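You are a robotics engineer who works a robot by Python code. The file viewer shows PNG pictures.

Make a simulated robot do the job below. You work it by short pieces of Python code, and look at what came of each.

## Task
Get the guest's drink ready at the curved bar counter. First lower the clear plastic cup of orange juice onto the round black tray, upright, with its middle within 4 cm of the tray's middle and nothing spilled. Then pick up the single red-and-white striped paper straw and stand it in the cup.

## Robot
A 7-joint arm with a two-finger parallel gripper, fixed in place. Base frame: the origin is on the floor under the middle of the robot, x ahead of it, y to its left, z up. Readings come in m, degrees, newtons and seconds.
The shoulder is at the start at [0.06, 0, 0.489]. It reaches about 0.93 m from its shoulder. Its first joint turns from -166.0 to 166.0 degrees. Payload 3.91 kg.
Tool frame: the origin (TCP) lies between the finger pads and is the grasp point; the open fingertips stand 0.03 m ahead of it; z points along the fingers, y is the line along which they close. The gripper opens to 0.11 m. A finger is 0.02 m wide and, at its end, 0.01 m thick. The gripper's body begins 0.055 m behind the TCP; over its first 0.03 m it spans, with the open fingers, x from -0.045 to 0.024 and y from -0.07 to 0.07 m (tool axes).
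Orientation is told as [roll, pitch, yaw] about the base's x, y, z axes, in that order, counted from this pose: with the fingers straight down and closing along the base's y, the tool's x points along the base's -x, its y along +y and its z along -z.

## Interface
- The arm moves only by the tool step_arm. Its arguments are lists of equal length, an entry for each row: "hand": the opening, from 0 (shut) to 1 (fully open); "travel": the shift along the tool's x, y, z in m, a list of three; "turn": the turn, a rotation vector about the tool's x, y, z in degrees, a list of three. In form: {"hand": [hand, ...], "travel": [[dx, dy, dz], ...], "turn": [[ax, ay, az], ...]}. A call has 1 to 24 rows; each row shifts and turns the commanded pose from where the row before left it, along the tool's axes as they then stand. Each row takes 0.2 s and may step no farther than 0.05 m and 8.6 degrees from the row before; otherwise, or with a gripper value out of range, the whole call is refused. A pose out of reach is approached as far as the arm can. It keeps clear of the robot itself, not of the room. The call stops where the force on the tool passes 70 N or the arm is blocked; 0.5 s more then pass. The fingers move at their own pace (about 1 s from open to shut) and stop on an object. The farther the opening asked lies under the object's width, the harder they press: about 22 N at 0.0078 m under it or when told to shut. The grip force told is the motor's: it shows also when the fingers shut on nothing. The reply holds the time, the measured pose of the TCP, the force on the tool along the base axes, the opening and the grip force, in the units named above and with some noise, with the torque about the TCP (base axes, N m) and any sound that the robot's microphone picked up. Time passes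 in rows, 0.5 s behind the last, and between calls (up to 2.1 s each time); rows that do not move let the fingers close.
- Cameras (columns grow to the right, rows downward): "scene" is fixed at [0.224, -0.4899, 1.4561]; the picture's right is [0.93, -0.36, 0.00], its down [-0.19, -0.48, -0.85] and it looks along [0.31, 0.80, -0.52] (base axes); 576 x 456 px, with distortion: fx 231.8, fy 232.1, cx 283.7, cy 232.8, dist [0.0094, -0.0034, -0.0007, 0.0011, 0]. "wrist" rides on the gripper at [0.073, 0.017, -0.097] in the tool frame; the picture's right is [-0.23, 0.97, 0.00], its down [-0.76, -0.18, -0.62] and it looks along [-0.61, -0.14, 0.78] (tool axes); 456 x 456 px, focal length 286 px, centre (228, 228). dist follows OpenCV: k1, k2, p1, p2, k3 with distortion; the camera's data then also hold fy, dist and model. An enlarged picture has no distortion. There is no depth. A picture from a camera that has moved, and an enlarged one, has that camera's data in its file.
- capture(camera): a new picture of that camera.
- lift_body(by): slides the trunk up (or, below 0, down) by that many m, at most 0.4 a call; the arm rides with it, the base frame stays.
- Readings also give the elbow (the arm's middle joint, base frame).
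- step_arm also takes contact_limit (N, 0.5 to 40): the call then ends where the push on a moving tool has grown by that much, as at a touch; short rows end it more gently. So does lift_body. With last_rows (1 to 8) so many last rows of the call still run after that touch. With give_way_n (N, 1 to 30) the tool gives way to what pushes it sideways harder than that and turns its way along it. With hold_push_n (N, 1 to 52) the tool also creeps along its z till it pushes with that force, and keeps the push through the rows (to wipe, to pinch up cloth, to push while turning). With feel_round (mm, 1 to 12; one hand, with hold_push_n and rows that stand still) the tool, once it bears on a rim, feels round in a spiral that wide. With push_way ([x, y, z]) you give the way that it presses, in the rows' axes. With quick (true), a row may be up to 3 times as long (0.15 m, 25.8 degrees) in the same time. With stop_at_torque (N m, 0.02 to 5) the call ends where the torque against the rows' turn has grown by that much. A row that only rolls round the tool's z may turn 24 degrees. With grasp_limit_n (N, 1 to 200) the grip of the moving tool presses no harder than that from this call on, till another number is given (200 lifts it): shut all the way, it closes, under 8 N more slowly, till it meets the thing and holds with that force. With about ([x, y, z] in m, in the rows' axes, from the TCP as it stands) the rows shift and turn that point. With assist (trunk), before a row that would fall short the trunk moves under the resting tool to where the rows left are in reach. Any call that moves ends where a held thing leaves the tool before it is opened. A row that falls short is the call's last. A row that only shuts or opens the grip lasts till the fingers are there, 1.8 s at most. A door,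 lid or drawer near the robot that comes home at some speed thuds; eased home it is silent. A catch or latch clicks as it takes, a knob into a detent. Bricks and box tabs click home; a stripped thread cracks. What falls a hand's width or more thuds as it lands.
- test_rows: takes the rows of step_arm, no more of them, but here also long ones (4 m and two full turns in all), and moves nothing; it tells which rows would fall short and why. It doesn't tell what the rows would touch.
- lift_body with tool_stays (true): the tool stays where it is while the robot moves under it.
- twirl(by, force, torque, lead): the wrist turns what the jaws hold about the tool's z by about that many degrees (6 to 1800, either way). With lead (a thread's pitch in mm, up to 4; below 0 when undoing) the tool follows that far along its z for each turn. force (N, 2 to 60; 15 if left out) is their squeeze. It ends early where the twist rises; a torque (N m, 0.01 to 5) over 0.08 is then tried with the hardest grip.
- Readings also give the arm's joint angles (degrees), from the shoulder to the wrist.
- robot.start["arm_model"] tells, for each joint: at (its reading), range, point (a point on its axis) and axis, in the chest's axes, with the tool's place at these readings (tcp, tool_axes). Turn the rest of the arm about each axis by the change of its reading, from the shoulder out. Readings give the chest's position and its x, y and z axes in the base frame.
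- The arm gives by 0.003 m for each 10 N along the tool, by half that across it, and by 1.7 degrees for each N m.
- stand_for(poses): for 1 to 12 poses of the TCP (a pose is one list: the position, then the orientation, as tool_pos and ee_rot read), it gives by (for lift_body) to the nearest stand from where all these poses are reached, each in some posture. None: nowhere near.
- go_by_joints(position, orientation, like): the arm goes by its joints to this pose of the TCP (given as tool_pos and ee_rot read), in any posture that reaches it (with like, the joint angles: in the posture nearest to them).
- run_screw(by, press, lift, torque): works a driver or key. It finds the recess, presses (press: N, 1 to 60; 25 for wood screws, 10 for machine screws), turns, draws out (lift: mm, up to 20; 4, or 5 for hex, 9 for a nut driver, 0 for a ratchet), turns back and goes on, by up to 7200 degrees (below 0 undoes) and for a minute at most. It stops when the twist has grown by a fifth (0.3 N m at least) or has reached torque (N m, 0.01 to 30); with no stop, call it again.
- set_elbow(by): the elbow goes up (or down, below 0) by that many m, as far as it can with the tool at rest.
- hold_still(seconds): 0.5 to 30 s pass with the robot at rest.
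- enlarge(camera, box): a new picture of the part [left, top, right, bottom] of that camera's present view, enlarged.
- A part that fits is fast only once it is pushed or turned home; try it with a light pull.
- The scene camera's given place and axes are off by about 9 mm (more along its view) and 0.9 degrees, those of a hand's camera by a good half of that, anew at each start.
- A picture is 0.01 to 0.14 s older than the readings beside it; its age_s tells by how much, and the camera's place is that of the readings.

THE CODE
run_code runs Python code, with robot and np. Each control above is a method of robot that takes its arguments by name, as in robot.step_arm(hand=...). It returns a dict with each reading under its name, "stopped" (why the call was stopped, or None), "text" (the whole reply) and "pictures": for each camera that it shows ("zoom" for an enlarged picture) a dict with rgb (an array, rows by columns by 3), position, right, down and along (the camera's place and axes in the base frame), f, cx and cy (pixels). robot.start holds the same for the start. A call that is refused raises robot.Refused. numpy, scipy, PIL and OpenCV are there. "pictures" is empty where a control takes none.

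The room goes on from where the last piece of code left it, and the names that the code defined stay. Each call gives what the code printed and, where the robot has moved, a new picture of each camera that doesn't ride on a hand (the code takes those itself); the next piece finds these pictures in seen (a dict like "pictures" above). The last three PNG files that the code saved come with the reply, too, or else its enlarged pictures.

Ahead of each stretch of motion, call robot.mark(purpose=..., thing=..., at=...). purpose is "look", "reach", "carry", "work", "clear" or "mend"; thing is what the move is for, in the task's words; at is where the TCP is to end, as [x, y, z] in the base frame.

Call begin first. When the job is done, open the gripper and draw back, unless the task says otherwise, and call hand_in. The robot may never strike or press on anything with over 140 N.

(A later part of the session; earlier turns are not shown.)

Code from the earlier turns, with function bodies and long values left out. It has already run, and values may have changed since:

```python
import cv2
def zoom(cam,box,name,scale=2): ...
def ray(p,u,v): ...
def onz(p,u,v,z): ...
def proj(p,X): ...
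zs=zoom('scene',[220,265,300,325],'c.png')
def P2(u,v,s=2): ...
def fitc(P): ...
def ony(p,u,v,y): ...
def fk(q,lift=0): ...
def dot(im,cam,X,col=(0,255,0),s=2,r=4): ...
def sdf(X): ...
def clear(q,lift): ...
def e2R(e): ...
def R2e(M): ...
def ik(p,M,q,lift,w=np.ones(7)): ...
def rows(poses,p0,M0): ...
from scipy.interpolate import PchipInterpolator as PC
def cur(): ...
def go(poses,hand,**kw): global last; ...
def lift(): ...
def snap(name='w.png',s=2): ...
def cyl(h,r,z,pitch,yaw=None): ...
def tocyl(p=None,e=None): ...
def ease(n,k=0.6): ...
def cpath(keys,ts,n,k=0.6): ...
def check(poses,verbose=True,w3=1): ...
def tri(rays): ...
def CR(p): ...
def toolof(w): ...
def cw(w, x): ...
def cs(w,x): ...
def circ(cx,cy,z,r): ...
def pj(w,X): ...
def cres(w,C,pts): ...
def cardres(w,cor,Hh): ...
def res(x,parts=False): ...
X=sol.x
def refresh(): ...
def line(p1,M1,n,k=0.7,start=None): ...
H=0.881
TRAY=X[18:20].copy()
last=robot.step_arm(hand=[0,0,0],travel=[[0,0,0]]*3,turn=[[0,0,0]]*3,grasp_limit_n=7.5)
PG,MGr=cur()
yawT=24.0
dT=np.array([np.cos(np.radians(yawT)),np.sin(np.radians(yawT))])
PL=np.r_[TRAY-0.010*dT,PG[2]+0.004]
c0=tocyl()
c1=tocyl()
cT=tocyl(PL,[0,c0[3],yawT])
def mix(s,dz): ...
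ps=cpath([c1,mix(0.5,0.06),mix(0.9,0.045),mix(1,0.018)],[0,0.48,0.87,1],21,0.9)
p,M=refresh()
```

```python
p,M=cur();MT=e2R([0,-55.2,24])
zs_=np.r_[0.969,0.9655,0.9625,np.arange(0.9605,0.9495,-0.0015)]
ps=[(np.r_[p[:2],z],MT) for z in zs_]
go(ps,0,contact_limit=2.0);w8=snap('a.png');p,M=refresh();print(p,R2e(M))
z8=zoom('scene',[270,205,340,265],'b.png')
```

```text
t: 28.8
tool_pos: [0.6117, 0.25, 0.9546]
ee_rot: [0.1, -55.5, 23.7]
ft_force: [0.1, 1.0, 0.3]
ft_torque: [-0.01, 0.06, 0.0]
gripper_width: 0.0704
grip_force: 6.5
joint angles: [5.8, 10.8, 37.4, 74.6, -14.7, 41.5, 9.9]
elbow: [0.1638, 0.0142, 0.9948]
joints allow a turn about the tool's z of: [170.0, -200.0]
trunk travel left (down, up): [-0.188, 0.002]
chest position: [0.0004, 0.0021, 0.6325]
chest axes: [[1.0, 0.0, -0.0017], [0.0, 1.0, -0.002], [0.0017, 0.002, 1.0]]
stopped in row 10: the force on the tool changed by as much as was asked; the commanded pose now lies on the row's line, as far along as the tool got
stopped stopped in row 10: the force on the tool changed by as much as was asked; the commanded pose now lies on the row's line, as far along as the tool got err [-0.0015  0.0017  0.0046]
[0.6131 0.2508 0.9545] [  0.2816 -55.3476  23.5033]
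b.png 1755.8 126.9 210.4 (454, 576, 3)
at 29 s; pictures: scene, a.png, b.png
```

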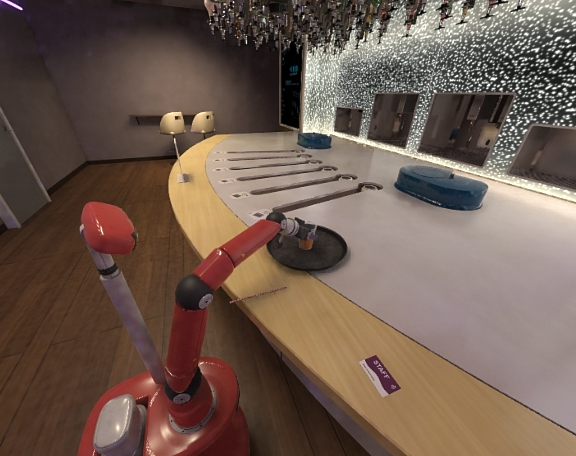

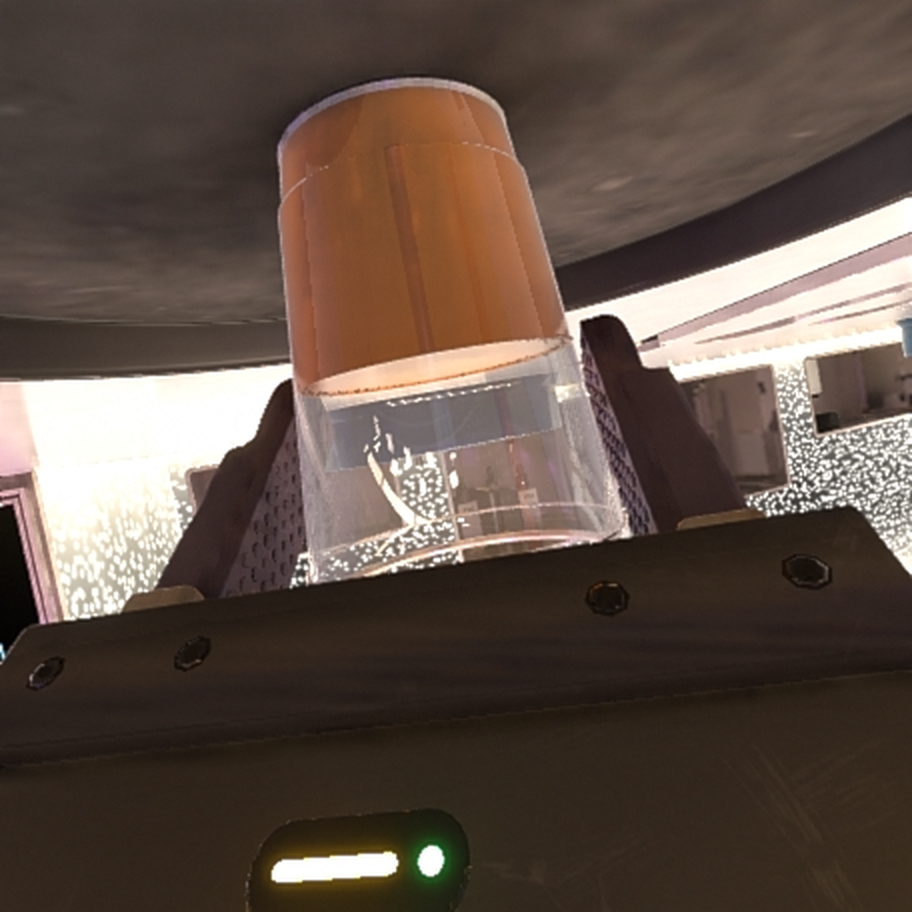

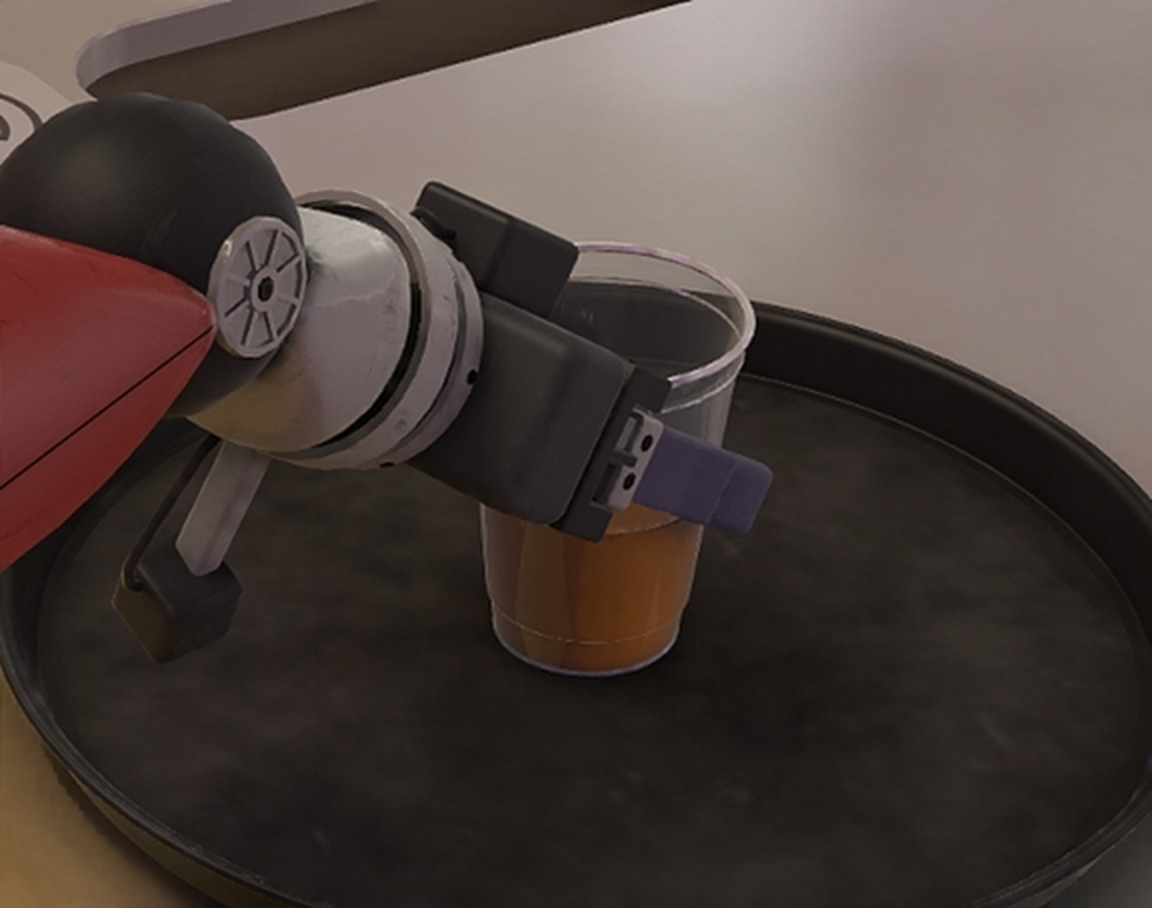

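```python
Pset,Mset=cur()
zsc=cs(zs,X[6:12])
SA,SB=onz(zsc,*P2(141,561),H+.003),onz(zsc,*P2(962,340),H+.003)
print(SA,SB,np.linalg.norm(SA-SB));sd_=(SB-SA)/np.linalg.norm(SB-SA);syaw=np.degrees(np.arctan2(sd_[1],sd_[0]));print(syaw)
print('dia',26/2/zs['f']*((SA+SB)/2-zs['position'])@zs['along'])
print('cup on tray',fitc([onz(cs(z8,X[6:12]),*P2(*uv),H+0.003) for uv in [(494,630),(505,648),(535,667),(580,677),(625,673),(660,659),(678,638)]]),TRAY)
SG=SB-0.04*sd_
PRE=np.r_[SG[:2],H+0.03+0.045]
c0=tocyl();cP=tocyl(PRE,[0,0,syaw])
keys=[c0,c0+[0,-0.06,0.04,2,0],[20,0.46,1.0,-34,16],[12,0.375,0.982,-8,syaw+4],cP]
ps=cpath(keys,[0,0.22,0.5,0.84,1],16,0.7)
check(ps)
CT=Pset[:2]+0.010*dT
for p,M in ps[:9]:
    F=p+np.array([(x,y,z) for x in(-.01,.01) for y in(-.055,.055) for z in(0.03,0,-0.03)])@M.T
    print(np.hypot(np.maximum(np.linalg.norm(F[:,:2]-CT,axis=1)-0.0425,0),np.maximum(F[:,2]-0.99,0)).min())
```

```text
[0.2521 0.0502 0.884 ] [0.4506 0.0496 0.884 ] 0.1984817959328479
-0.15638176988858532
dia 0.005970972110634646
cup on tray (array([0.6226, 0.2555, 0.0273]), np.float64(0.0004265608694783256)) [0.622  0.2508]
[0.6068 0.2479 0.9613] [  0. -55.  24.] [0.104 0.117 0.086 0.055 0.05 ] [  6.  10.  37.  74. -15.  43.  10.] [0.159 0.013 0.996] 0.0
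[0.597  0.2435 0.9712] [ -0. -55.  24.] [0.111 0.125 0.097 0.065 0.06 ] [  7.   9.  38.  74. -13.  44.   9.] [0.15  0.012 0.998] 0.0
[0.5839 0.2375 0.9826] [ -0. -55.  24.] [0.121 0.135 0.109 0.076 0.073] [  8.   7.  38.  74. -11.  46.   7.] [0.138 0.012 1.001] 0.0
[0.5677 0.2302 0.9921] [  0. -54.  24.] [0.131 0.147 0.119 0.085 0.084] [10.  5. 38. 74. -7. 48.  5.] [0.123 0.013 1.004] 0.0
[0.5491 0.2205 0.9958] [  0. -52.  23.] [0.144 0.159 0.125 0.089 0.091] [12.  2. 38. 76. -4. 51.  3.] [0.104 0.014 1.006] 0.0
[0.5299 0.2025 0.998 ] [ -0. -48.  22.] [0.151 0.169 0.133 0.089 0.105] [13. -0. 37. 75. -2. 58.  3.] [0.094 0.015 1.007] 0.0
[0.5108 0.1795 0.9995] [  0. -41.  19.] [0.151 0.174 0.141 0.089 0.122] [13. -0. 36. 72. -2. 68.  4.] [0.093 0.015 1.007] 0.0
[0.4923 0.1573 1.    ] [  0. -34.  16.] [0.149 0.176 0.149 0.089 0.139] [14.  0. 36. 68. -3. 78.  5.] [0.096 0.013 1.007] 0.0
[0.4743 0.1367 0.9986] [ -0. -27.  13.] [0.148 0.176 0.152 0.086 0.152] [15.  1. 35. 66. -4. 86.  6.] [0.099 0.012 1.007] 0.0
[0.4571 0.1163 0.9948] [  0. -21.  10.] [0.145 0.175 0.153 0.082 0.162] [15.  1. 34. 64. -4. 94.  8.] [0.103 0.01  1.006] 0.0
[0.4419 0.0979 0.9897] [ -0. -15.   7.] [0.144 0.173 0.151 0.077 0.169] [ 16.   2.  33.  63.  -3. 101.   9.] [0.107 0.008 1.006] 0.0
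[0.4301 0.0827 0.9841] [ -0. -10.   5.] [0.143 0.172 0.147 0.072 0.173] [ 17.   2.  32.  63.  -3. 106.   9.] [0.109 0.006 1.006] 0.0
[0.422  0.0707 0.9776] [ 0. -6.  3.] [0.143 0.172 0.141 0.066 0.173] [ 18.   2.  31.  64.  -2. 108.  10.] [0.109 0.004 1.006] 0.0
[0.4163 0.0612 0.969 ] [ 0. -3.  1.] [0.145 0.173 0.133 0.058 0.168] [ 19.   1.  31.  66.  -1. 110.   9.] [0.106 0.004 1.006] 0.0
[0.4126 0.0542 0.9613] [ 0. -1.  0.] [0.147 0.173 0.125 0.05  0.164] [ 20.   1.  30.  68.  -1. 110.   9.] [0.104 0.004 1.007] 0.0
[0.4106 0.0497 0.956 ] [ 0.  0. -0.] [0.148 0.173 0.12  0.045 0.16 ] [ 21.   1.  29.  69.  -0. 110.   9.] [0.102 0.004 1.007] 0.0
max step 0.02993839112745083 7.4660984536220525
every row is in reach
0.012348254546849319
0.012207607305763792
0.013173301184320238
0.019221330828734992
0.03051570256156371
0.043700641703109326
0.06200880492461449
0.08425609570966322
0.10795575413714412
at 29 s; pictures: scene
```

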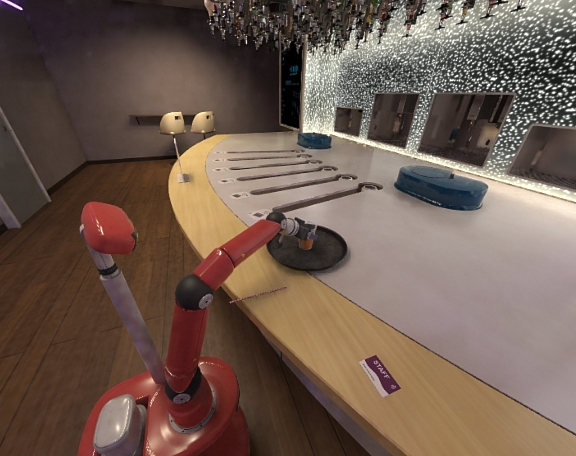

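```python
p,M=cur()
back=p-0.075*M[:,2]
robot.mark(purpose='clear',thing='clear plastic cup of orange juice',at=back.tolist())
go([(p,M)]+line(back,M,4,0.5),1)
w9=snap('a.png');refresh()
if last['stopped'] is None and last['gripper_width']>0.105:
    PRE=np.r_[SG[:2],H+0.03+0.03]
    c0=tocyl();cP=tocyl(PRE,[0,0,syaw])
    ps=cpath([c0,[19,0.45,0.995,-32,15],[11.5,0.375,0.972,-8,syaw+3.5],cP],[0,0.4,0.8,1],13,0.6)
    hs=np.interp(np.arange(13),[0,2,10,12],[1,1,0.3,0.3])
    robot.mark(purpose='reach',thing='red-and-white striped paper straw',at=[SG[0],SG[1],H+0.031])
    if check(ps,False):
        go(ps,hs);w10=snap('b.png');p,M=refresh();print(p,R2e(M))
        z10=zoom('scene',[220,250,310,320],'c.png')
```

```text
t: 30.7
tool_pos: [0.5569, 0.2253, 0.9968]
ee_rot: [0.2, -55.5, 23.6]
ft_force: [-1.1, 0.3, 0.0]
ft_torque: [-0.04, 0.0, -0.01]
gripper_width: 0.1098
grip_force: 0.0
joint angles: [11.6, 1.2, 37.1, 77.3, -2.4, 46.2, 2.2]
elbow: [0.0996, 0.0143, 1.0058]
joints allow a turn about the tool's z of: [170.0, -170.0]
trunk travel left (down, up): [-0.188, 0.002]
chest position: [0.0001, 0.002, 0.6325]
chest axes: [[1.0, 0.0, -0.0012], [0.0, 1.0, -0.0018], [0.0012, 0.0018, 1.0]]
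stopped None err [ 0.0003 -0.0005 -0.0004]
max step 0.02529465697365249 7.0552264410641135
every row is in reach
t: 33.8
tool_pos: [0.4109, 0.0494, 0.9441]
ee_rot: [-0.2, -0.1, -0.1]
ft_force: [0.2, -1.0, 0.2]
ft_torque: [-0.04, -0.01, 0.02]
gripper_width: 0.0712
grip_force: 0.0
joint angles: [19.3, -0.7, 26.7, 72.9, 0.2, 107.4, 7.4]
elbow: [0.0946, 0.0078, 1.0128]
joints allow a turn about the tool's z of: [160.0, -180.0]
trunk travel left (down, up): [-0.188, 0.002]
chest position: [0.0008, 0.0016, 0.6323]
chest axes: [[1.0, 0.0, -0.001], [0.0, 1.0, -0.0013], [0.001, 0.0013, 1.0]]
stopped None err [ 0.0003 -0.0003  0.0031]
[0.411  0.0497 0.9448] [ 0.0841 -0.1005 -0.1609]
c.png 1482.4 407.6 -106.1 (454, 576, 3)
at 35 s; pictures: scene, a.png, b.png, c.png
```

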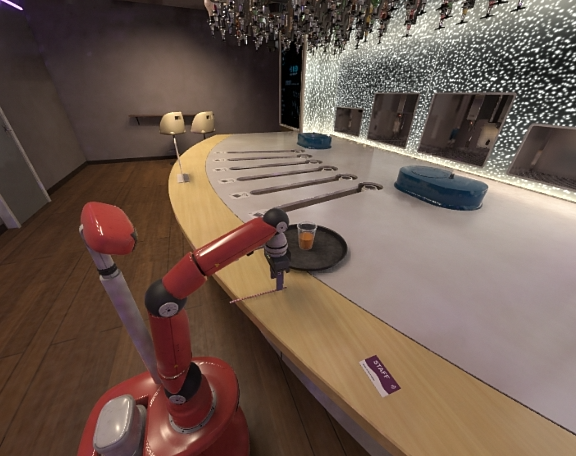

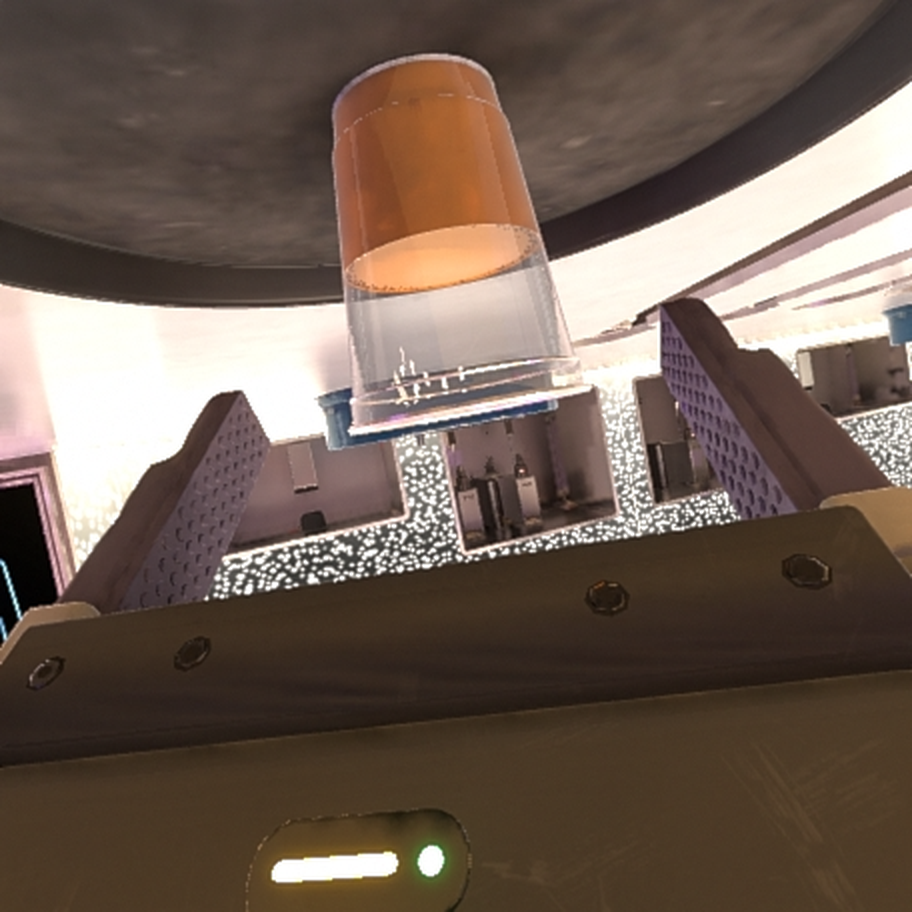

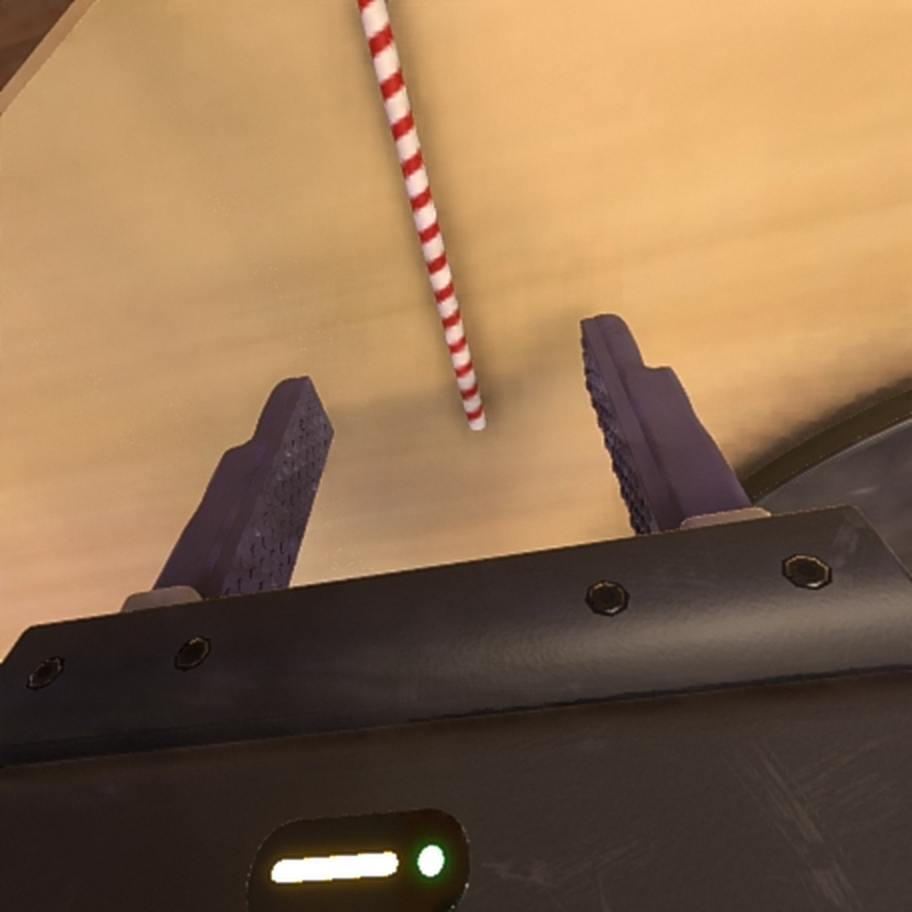

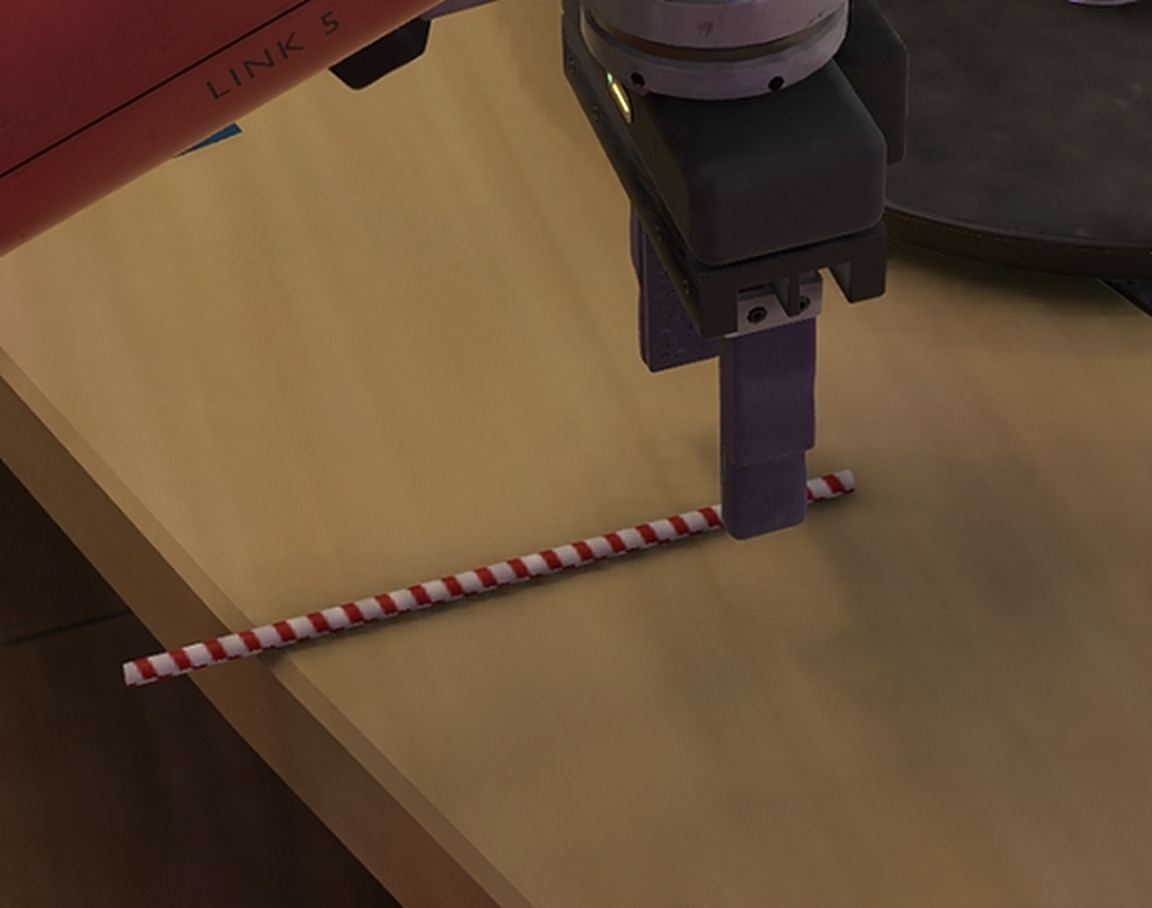

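```python
wc=cw(w10,X[:6])
for z in [0.881,0.884,0.887]:
    print(z,onz(wc,*P2(478,429),z),onz(wc,*P2(371,0),z))
print(tri([(wc['position'],ray(wc,*P2(478,429))),(zsc['position'],ray(zsc,*P2(962,340)))]))
p,M=cur()
print(pj(cs(z10,X[6:12]),p+M@[X[24],X[25]+0.0193,X[26]]),pj(cs(z10,X[6:12]),p+M@[-X[24],X[25]+0.0193,X[26]]),pj(cs(z10,X[6:12]),p+M@[0.01,0.0356,0.03]))
# stripe pitch as a scale
def stripes(w,A,B,n=1500):
    t=np.linspace(0,1,n);U=proj(w,A+(B-A)*t[:,None]).astype(np.float32)
    c=cv2.remap(w['rgb'].astype(np.float32),U[None,:,0],U[None,:,1],cv2.INTER_LINEAR)[0];s=c[:,1]/c.sum(1);s-=s.mean();d=t*np.linalg.norm(B-A)
    ps_=np.linspace(0.007,0.011,2000);a=[abs((s*np.hanning(n)*np.exp(2j*np.pi*d/q)).sum()) for q in ps_];return ps_[np.argmax(a)]
print(stripes(zsc,SA,SB),stripes(wc,onz(wc,*P2(372,4),0.884),onz(wc,*P2(477,425),0.884)),wc['position'])
w=snap('a.png')
```

```text
0.881 [0.4523 0.0478 0.881 ] [0.3305 0.0481 0.881 ]
0.884 [0.4502 0.0482 0.884 ] [0.3305 0.0485 0.884 ]
0.887 [0.448  0.0486 0.887 ] [0.3306 0.0488 0.887 ]
(array([0.4498, 0.0484, 0.885 ]), [0.0003, 0.0003])
[767.7333 321.8531] [810.1258 311.2459] [639.7595 354.9565]
0.00892496248124062 0.008838919459729864 [0.3342 0.0679 1.045 ]
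at 36 s; pictures: a.png
```

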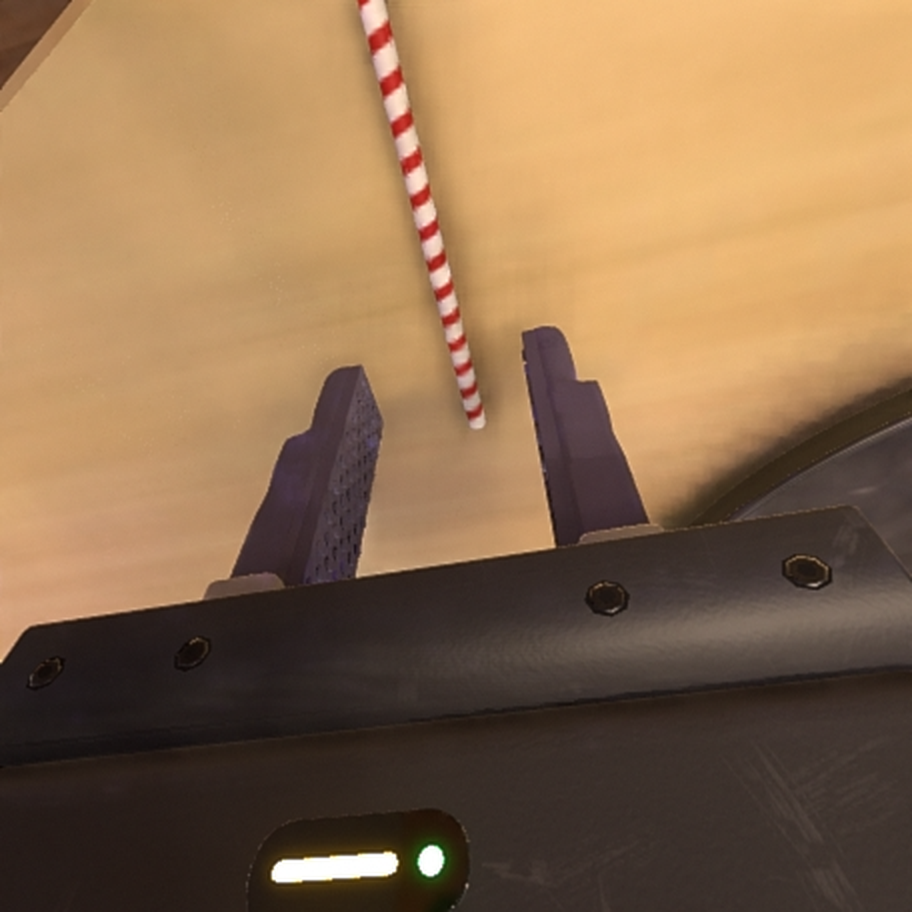

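```python
p,M=refresh();print(p)
MS=e2R([0,0,-0.15])
zs_=np.r_[np.linspace(p[2],0.917,7)[1:],np.arange(0.915,0.9055,-0.001)]
ps=[(np.r_[p[:2]+(np.array([0.4105,0.0484])-p[:2])*min(1,(i+1)/4),z],MS) for i,z in enumerate(zs_)]
ps.append((ps[-1][0]+[0,0,0.0006],MS))
go(ps,0.18,contact_limit=2.0,last_rows=1);w11=snap('a.png');p,M=refresh();print(p,R2e(M))
z11=zoom('scene',[255,268,300,304],'b.png')
```

```text
[0.4111 0.0503 0.9441]
t: 39.6
tool_pos: [0.4117, 0.0479, 0.9108]
ee_rot: [0.0, -0.2, 0.0]
ft_force: [1.1, -0.9, -0.5]
ft_torque: [0.02, 0.02, 0.04]
gripper_width: 0.0202
grip_force: 0.1
joint angles: [19.7, -2.7, 25.5, 80.8, 1.2, 101.6, 6.1]
elbow: [0.0797, 0.0099, 1.0073]
joints allow a turn about the tool's z of: [160.0, -170.0]
a touch in row 14; it went on from row 17
trunk travel left (down, up): [-0.188, 0.002]
chest position: [0.0008, 0.0016, 0.6323]
chest axes: [[1.0, 0.0, -0.001], [0.0, 1.0, -0.0013], [0.001, 0.0013, 1.0]]
stopped None err [ 0.0012 -0.0005  0.0042]
[0.4124 0.0468 0.9102] [-0.0313 -0.0924 -0.0889]
b.png 2928.9 366.4 -444.2 (454, 576, 3)
at 40 s; pictures: scene, a.png, b.png
```

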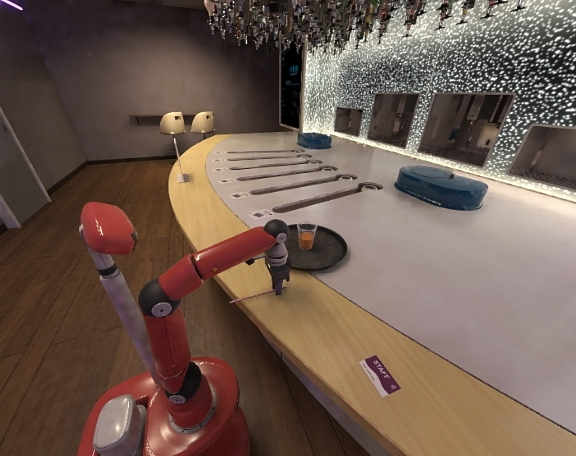

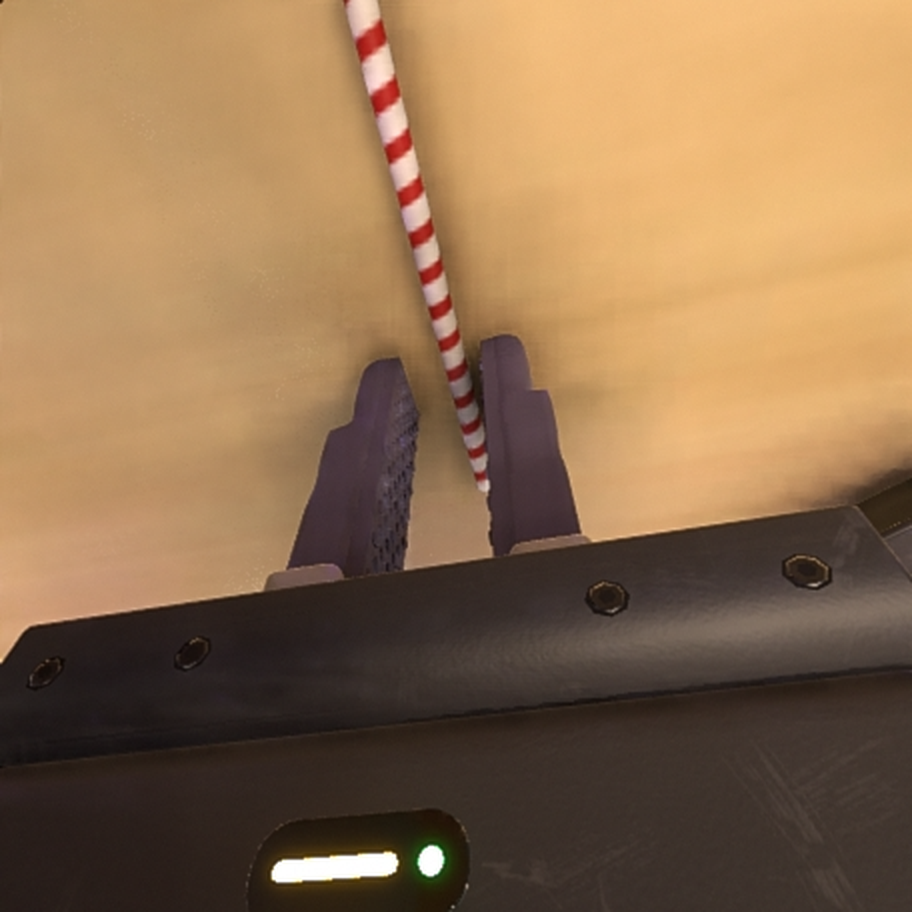

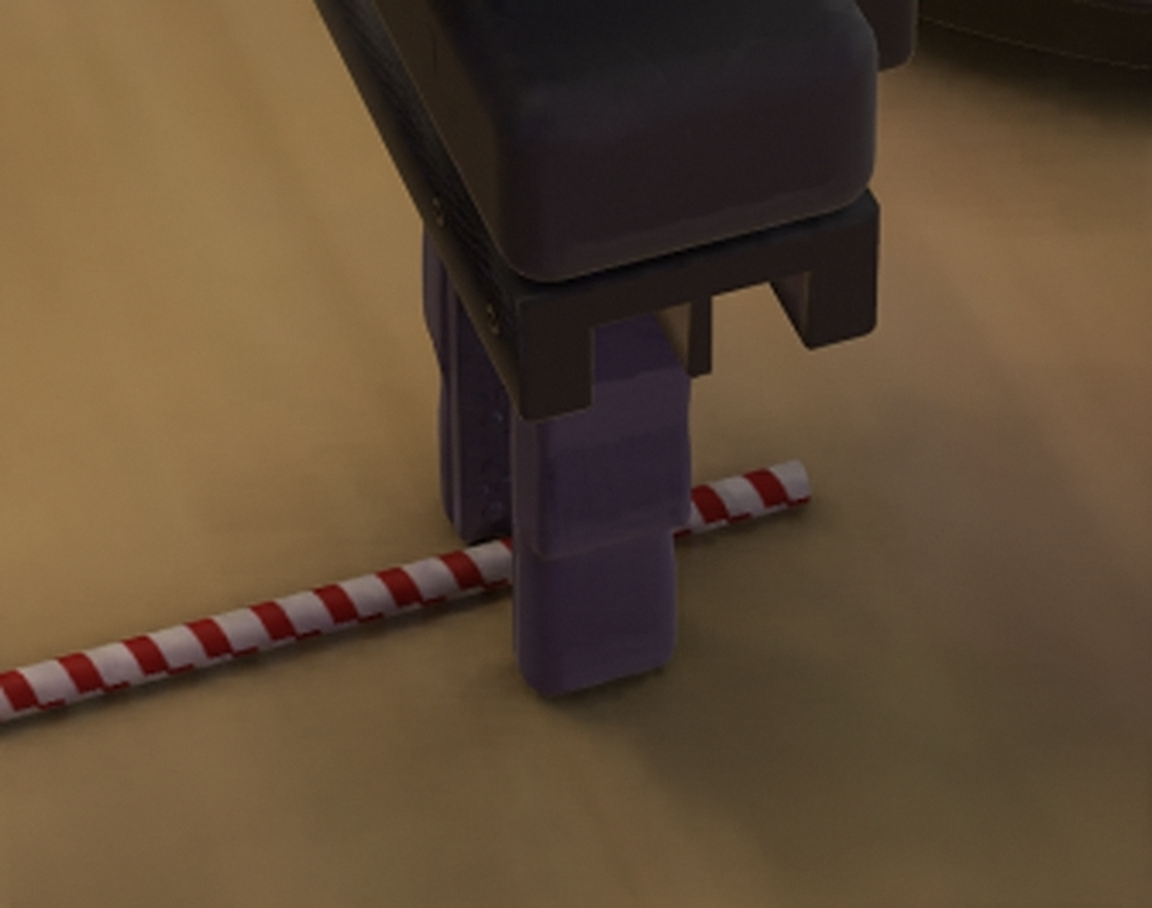

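```python
last=robot.step_arm(hand=[0,0,0,0],travel=[[0,0.0025,0]]+[[0,0,0]]*3,turn=[[0,0,0]]*4,grasp_limit_n=5);print(last['text'])
w12=snap('a.png');p,M=refresh();print(p,R2e(M))
z12=zoom('scene',[220,250,310,320],'b.png')
```

```text
t: 40.8
tool_pos: [0.4102, 0.0494, 0.9094]
ee_rot: [0.1, -0.1, 0.0]
ft_force: [0.8, 0.8, 1.9]
mean force: [0.48, 0.24, 0.42]
ft_torque: [-0.01, 0.02, 0.01]
gripper_width: 0.005
grip_force: 18.8
joint angles: [19.6, -2.8, 25.6, 80.9, 1.4, 101.6, 6.4]
elbow: [0.0797, 0.011, 1.0097]
joints allow a turn about the tool's z of: [160.0, -180.0]
trunk travel left (down, up): [-0.188, 0.002]
chest position: [0.0008, 0.0017, 0.6323]
chest axes: [[1.0, 0.0, -0.001], [0.0, 1.0, -0.0014], [0.001, 0.0014, 1.0]]
[0.4117 0.049  0.9114] [ 0.0417  0.0826 -0.2385]
b.png 1482.4 407.6 -106.1 (454, 576, 3)
at 41 s; pictures: scene, a.png, b.png
```

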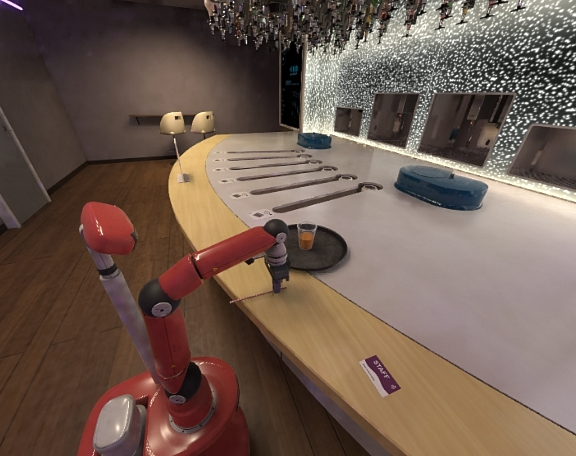

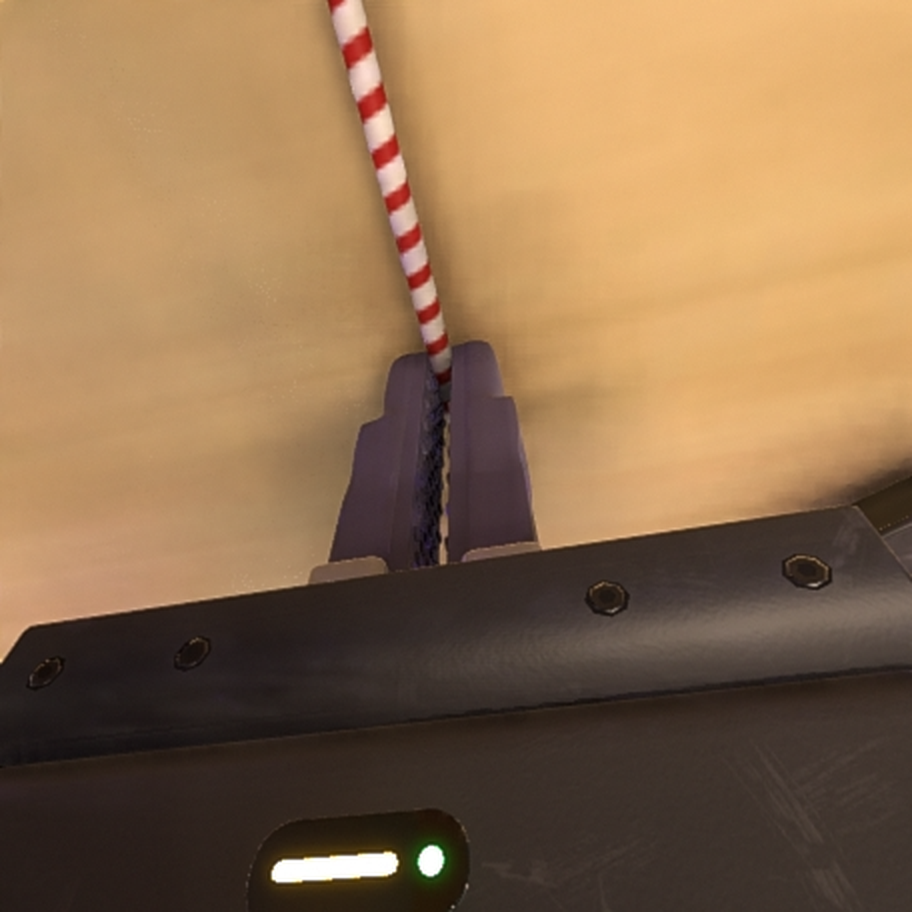

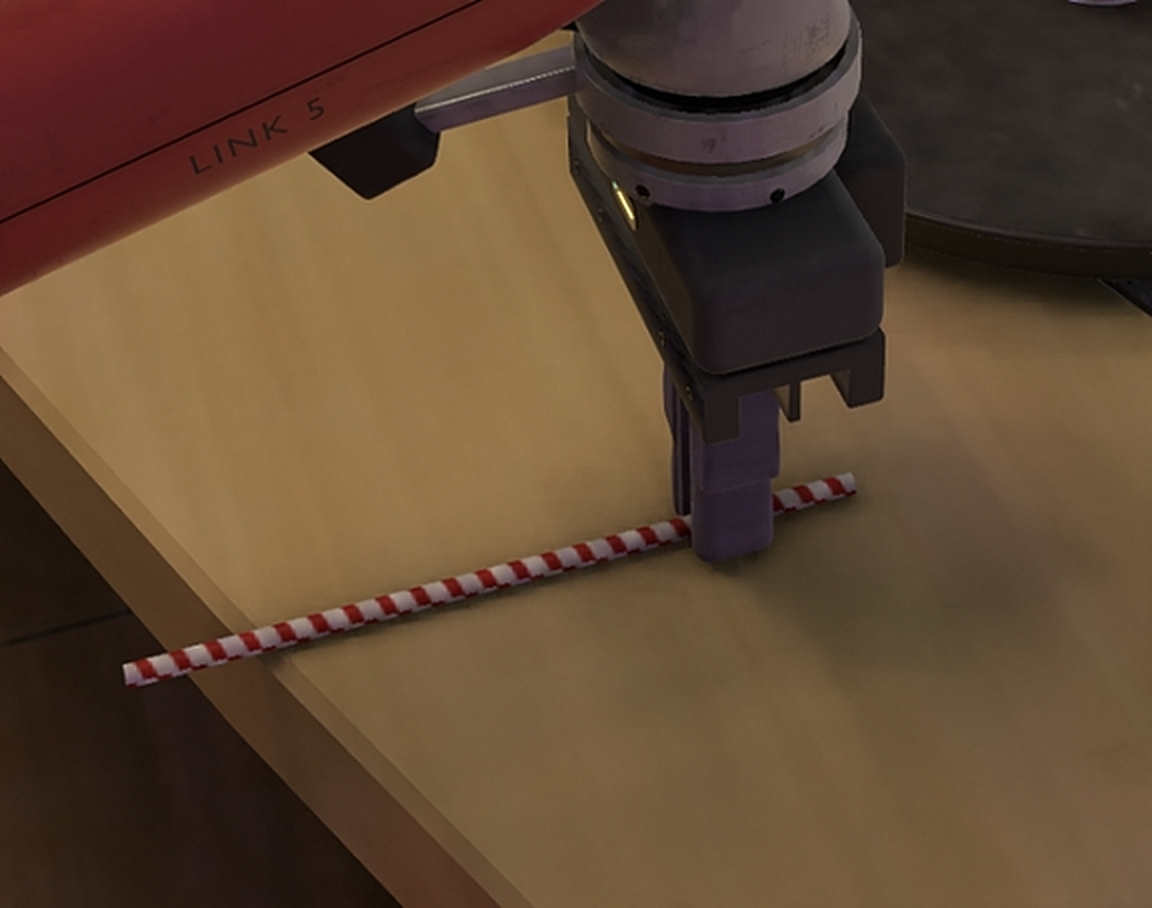

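```python
TIP=np.array([0.158,0,0.027])
cupw=fitc([onz(cw(w9,X[:6]),*P2(*uv),H+0.002) for uv in [(333,105),(345,85),(375,65),(410,55),(445,54),(475,62),(492,77)]]);print(cupw)
CT=np.array([0.6226,0.2548])
def wr2pose(c):
    h,r,z,pitch,yaw=c;pw,M=cyl(h,r,z,pitch,yaw);return pw+0.205*M[:,2],M
def towr(p=None,M=None):
    if p is None:p,M=cur()
    pw=p-0.205*M[:,2];yaw=np.degrees(np.arctan2(-M[0,1],M[1,1]));d=np.array([np.cos(np.radians(yaw)),np.sin(np.radians(yaw)),0])
    return tocyl(pw,[0,-np.degrees(np.arctan2(M[:,2]@d,-M[2,2])),yaw])
def wpath(keys,ts,n,k=0.6):return [wr2pose(c) for c in PC(ts,np.array(keys,float))(ease(n,k))]
yawT=24.3;dT=np.array([np.cos(np.radians(yawT)),np.sin(np.radians(yawT))])
def tippose(off,z,pitch):
    M=e2R([0,pitch,yawT]);return np.r_[CT+off*dT,z]-M@TIP,M
robot.mark(purpose='carry',thing='red-and-white striped paper straw',at=tippose(-0.017,0.89,-66)[0].tolist())
c0=towr()
ps=wpath([c0,c0+[0,0,0.015,-0.5,0],c0+[0.3,-0.004,0.04,-4,0.5]],[0,0.42,1],4,0.7)
if check(ps,False):
    go(ps,0);w13=snap('a.png');p,M=refresh()
    z13=zoom('scene',[220,250,310,320],'b.png')
    print(pj(cs(z13,X[6:12]),p+M@TIP))
    cE=towr(*tippose(0,1.018,-86))
    ps=wpath([towr(),[11.5,0.342,1.215,-33,7],[18,0.352,1.225,-69,17],cE],[0,0.33,0.72,1],18,0.7)
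    check(ps)
    for p,M in ps:
        t=p+M@TIP;print(t,np.linalg.norm(t[:2]-CT).round(3))
```

```text
(array([0.6255, 0.2539, 0.0282]), np.float64(0.00022230311669051497))
max step 0.014184549172202776 1.7881350128600555
every row is in reach
t: 42.0
tool_pos: [0.4197, 0.0489, 0.9498]
ee_rot: [0.2, -4.2, 0.5]
ft_force: [1.1, -0.5, -0.5]
ft_torque: [0.03, -0.03, -0.02]
gripper_width: 0.0053
grip_force: 5.0
joint angles: [18.9, -1.0, 25.9, 72.1, 0.2, 104.5, 6.6]
elbow: [0.0908, 0.0062, 1.0091]
joints allow a turn about the tool's z of: [160.0, -170.0]
trunk travel left (down, up): [-0.188, 0.002]
chest position: [0.0008, 0.0016, 0.6323]
chest axes: [[1.0, 0.0, -0.001], [0.0, 1.0, -0.0013], [0.001, 0.0013, 1.0]]
stopped None err [-0.0021 -0.0013 -0.0021]
b.png 1482.4 407.6 -106.1 (454, 576, 3)
[167.4819 591.0028]
[0.4265 0.049  0.9571] [ 0. -6.  1.] [0.152 0.177 0.121 0.045 0.151] [ 18.  -0.  26.  70.  -1. 104.   7.] [0.095 0.006 1.007] 0.0
[0.4354 0.0512 0.967 ] [ 0. -9.  1.] [0.15  0.177 0.13  0.055 0.156] [ 18.   0.  27.  68.  -1. 103.   7.] [0.099 0.005 1.007] 0.0
[0.4471 0.0546 0.9802] [  0. -13.   2.] [0.146 0.175 0.142 0.068 0.163] [ 18.   1.  27.  65.  -2. 101.   7.] [0.104 0.004 1.006] 0.0
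[0.461  0.0595 0.9962] [  0. -18.   3.] [0.142 0.173 0.156 0.084 0.17 ] [17.  2. 28. 62. -3. 99.  7.] [0.11  0.003 1.005] 0.0
[0.4768 0.0661 1.0137] [  0. -23.   5.] [0.137 0.168 0.171 0.101 0.177] [16.  3. 29. 59. -5. 96.  7.] [0.118 0.002 1.004] 0.0
[0.4938 0.0747 1.0316] [  0. -29.   6.] [0.133 0.164 0.185 0.119 0.182] [15.  4. 30. 56. -6. 92.  6.] [0.125 0.002 1.003] 0.0
[0.5114 0.0853 1.048 ] [  0. -35.   7.] [0.13  0.16  0.196 0.137 0.185] [14.  5. 30. 54. -7. 87.  6.] [0.129 0.002 1.003] 0.0
[0.5295 0.0983 1.0666] [  0. -42.   9.] [0.127 0.157 0.208 0.157 0.187] [13.  6. 31. 53. -8. 81.  6.] [0.133 0.003 1.002] 0.0
[0.5465 0.1136 1.088 ] [  0. -49.  11.] [0.123 0.153 0.221 0.18  0.191] [12.  7. 32. 51. -9. 74.  6.] [0.137 0.004 1.001] 0.0
[0.5607 0.1303 1.1107] [ -0. -57.  13.] [0.119 0.148 0.234 0.205 0.196] [ 10.   7.  33.  50. -10.  67.   6.] [0.142 0.006 1.   ] 0.0
[0.5711 0.1476 1.1324] [  0. -63.  15.] [0.115 0.143 0.247 0.229 0.202] [  9.   8.  33.  49. -12.  61.   6.] [0.147 0.007 0.999] 0.0
[0.5777 0.1644 1.1512] [  0. -69.  17.] [0.111 0.139 0.258 0.25  0.207] [  7.   9.  34.  48. -13.  56.   6.] [0.151 0.009 0.998] 0.0
[0.5835 0.1812 1.1644] [  0. -74.  19.] [0.107 0.134 0.264 0.265 0.21 ] [  6.  10.  35.  47. -14.  51.   6.] [0.156 0.012 0.996] 0.0
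[0.5902 0.1983 1.172 ] [ -0. -77.  20.] [0.102 0.129 0.266 0.275 0.209] [  4.  11.  35.  48. -16.  46.   7.] [0.161 0.014 0.995] 0.0
[0.5966 0.2146 1.1758] [ -0. -81.  22.] [0.098 0.124 0.264 0.28  0.206] [  3.  11.  35.  48. -17.  42.   8.] [0.165 0.017 0.993] 0.0
[0.6019 0.229  1.1773] [  0. -83.  23.] [0.093 0.119 0.262 0.279 0.202] [  1.  12.  35.  49. -19.  38.   9.] [0.17  0.019 0.992] 0.0
[0.6058 0.2405 1.1776] [ -0. -85.  24.] [0.09  0.115 0.26  0.278 0.199] [ -0.  13.  35.  49. -20.  36.  10.] [0.174 0.022 0.991] 0.0
[0.6081 0.2483 1.1775] [  0. -86.  24.] [0.087 0.112 0.258 0.276 0.196] [ -1.  13.  35.  49. -21.  34.  11.] [0.176 0.023 0.99 ] 0.0
max step 0.031548088477683485 7.62659077852654
every row is in reach
[0.2724 0.0468 0.9131] 0.407
[0.2838 0.0474 0.9152] 0.397
[0.2993 0.0488 0.9184] 0.383
[0.3188 0.0513 0.9227] 0.366
[0.3421 0.0555 0.9275] 0.344
[0.3688 0.0617 0.9321] 0.319
[0.3984 0.0704 0.9353] 0.29
[0.4314 0.0823 0.9409] 0.258
[0.4657 0.0976 0.9505] 0.222
[0.498  0.1157 0.9639] 0.187
[0.5258 0.1354 0.9792] 0.154
[0.5474 0.1551 0.9941] 0.125
[0.5656 0.1751 1.0053] 0.098
[0.5827 0.1955 1.0119] 0.071
[0.5975 0.215  1.0155] 0.047
[0.6092 0.232  1.0172] 0.026
[0.6175 0.2456 1.0178] 0.011
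[0.6226 0.2548 1.018 ] 0.0
at 42 s; pictures: scene, a.png, b.png
```

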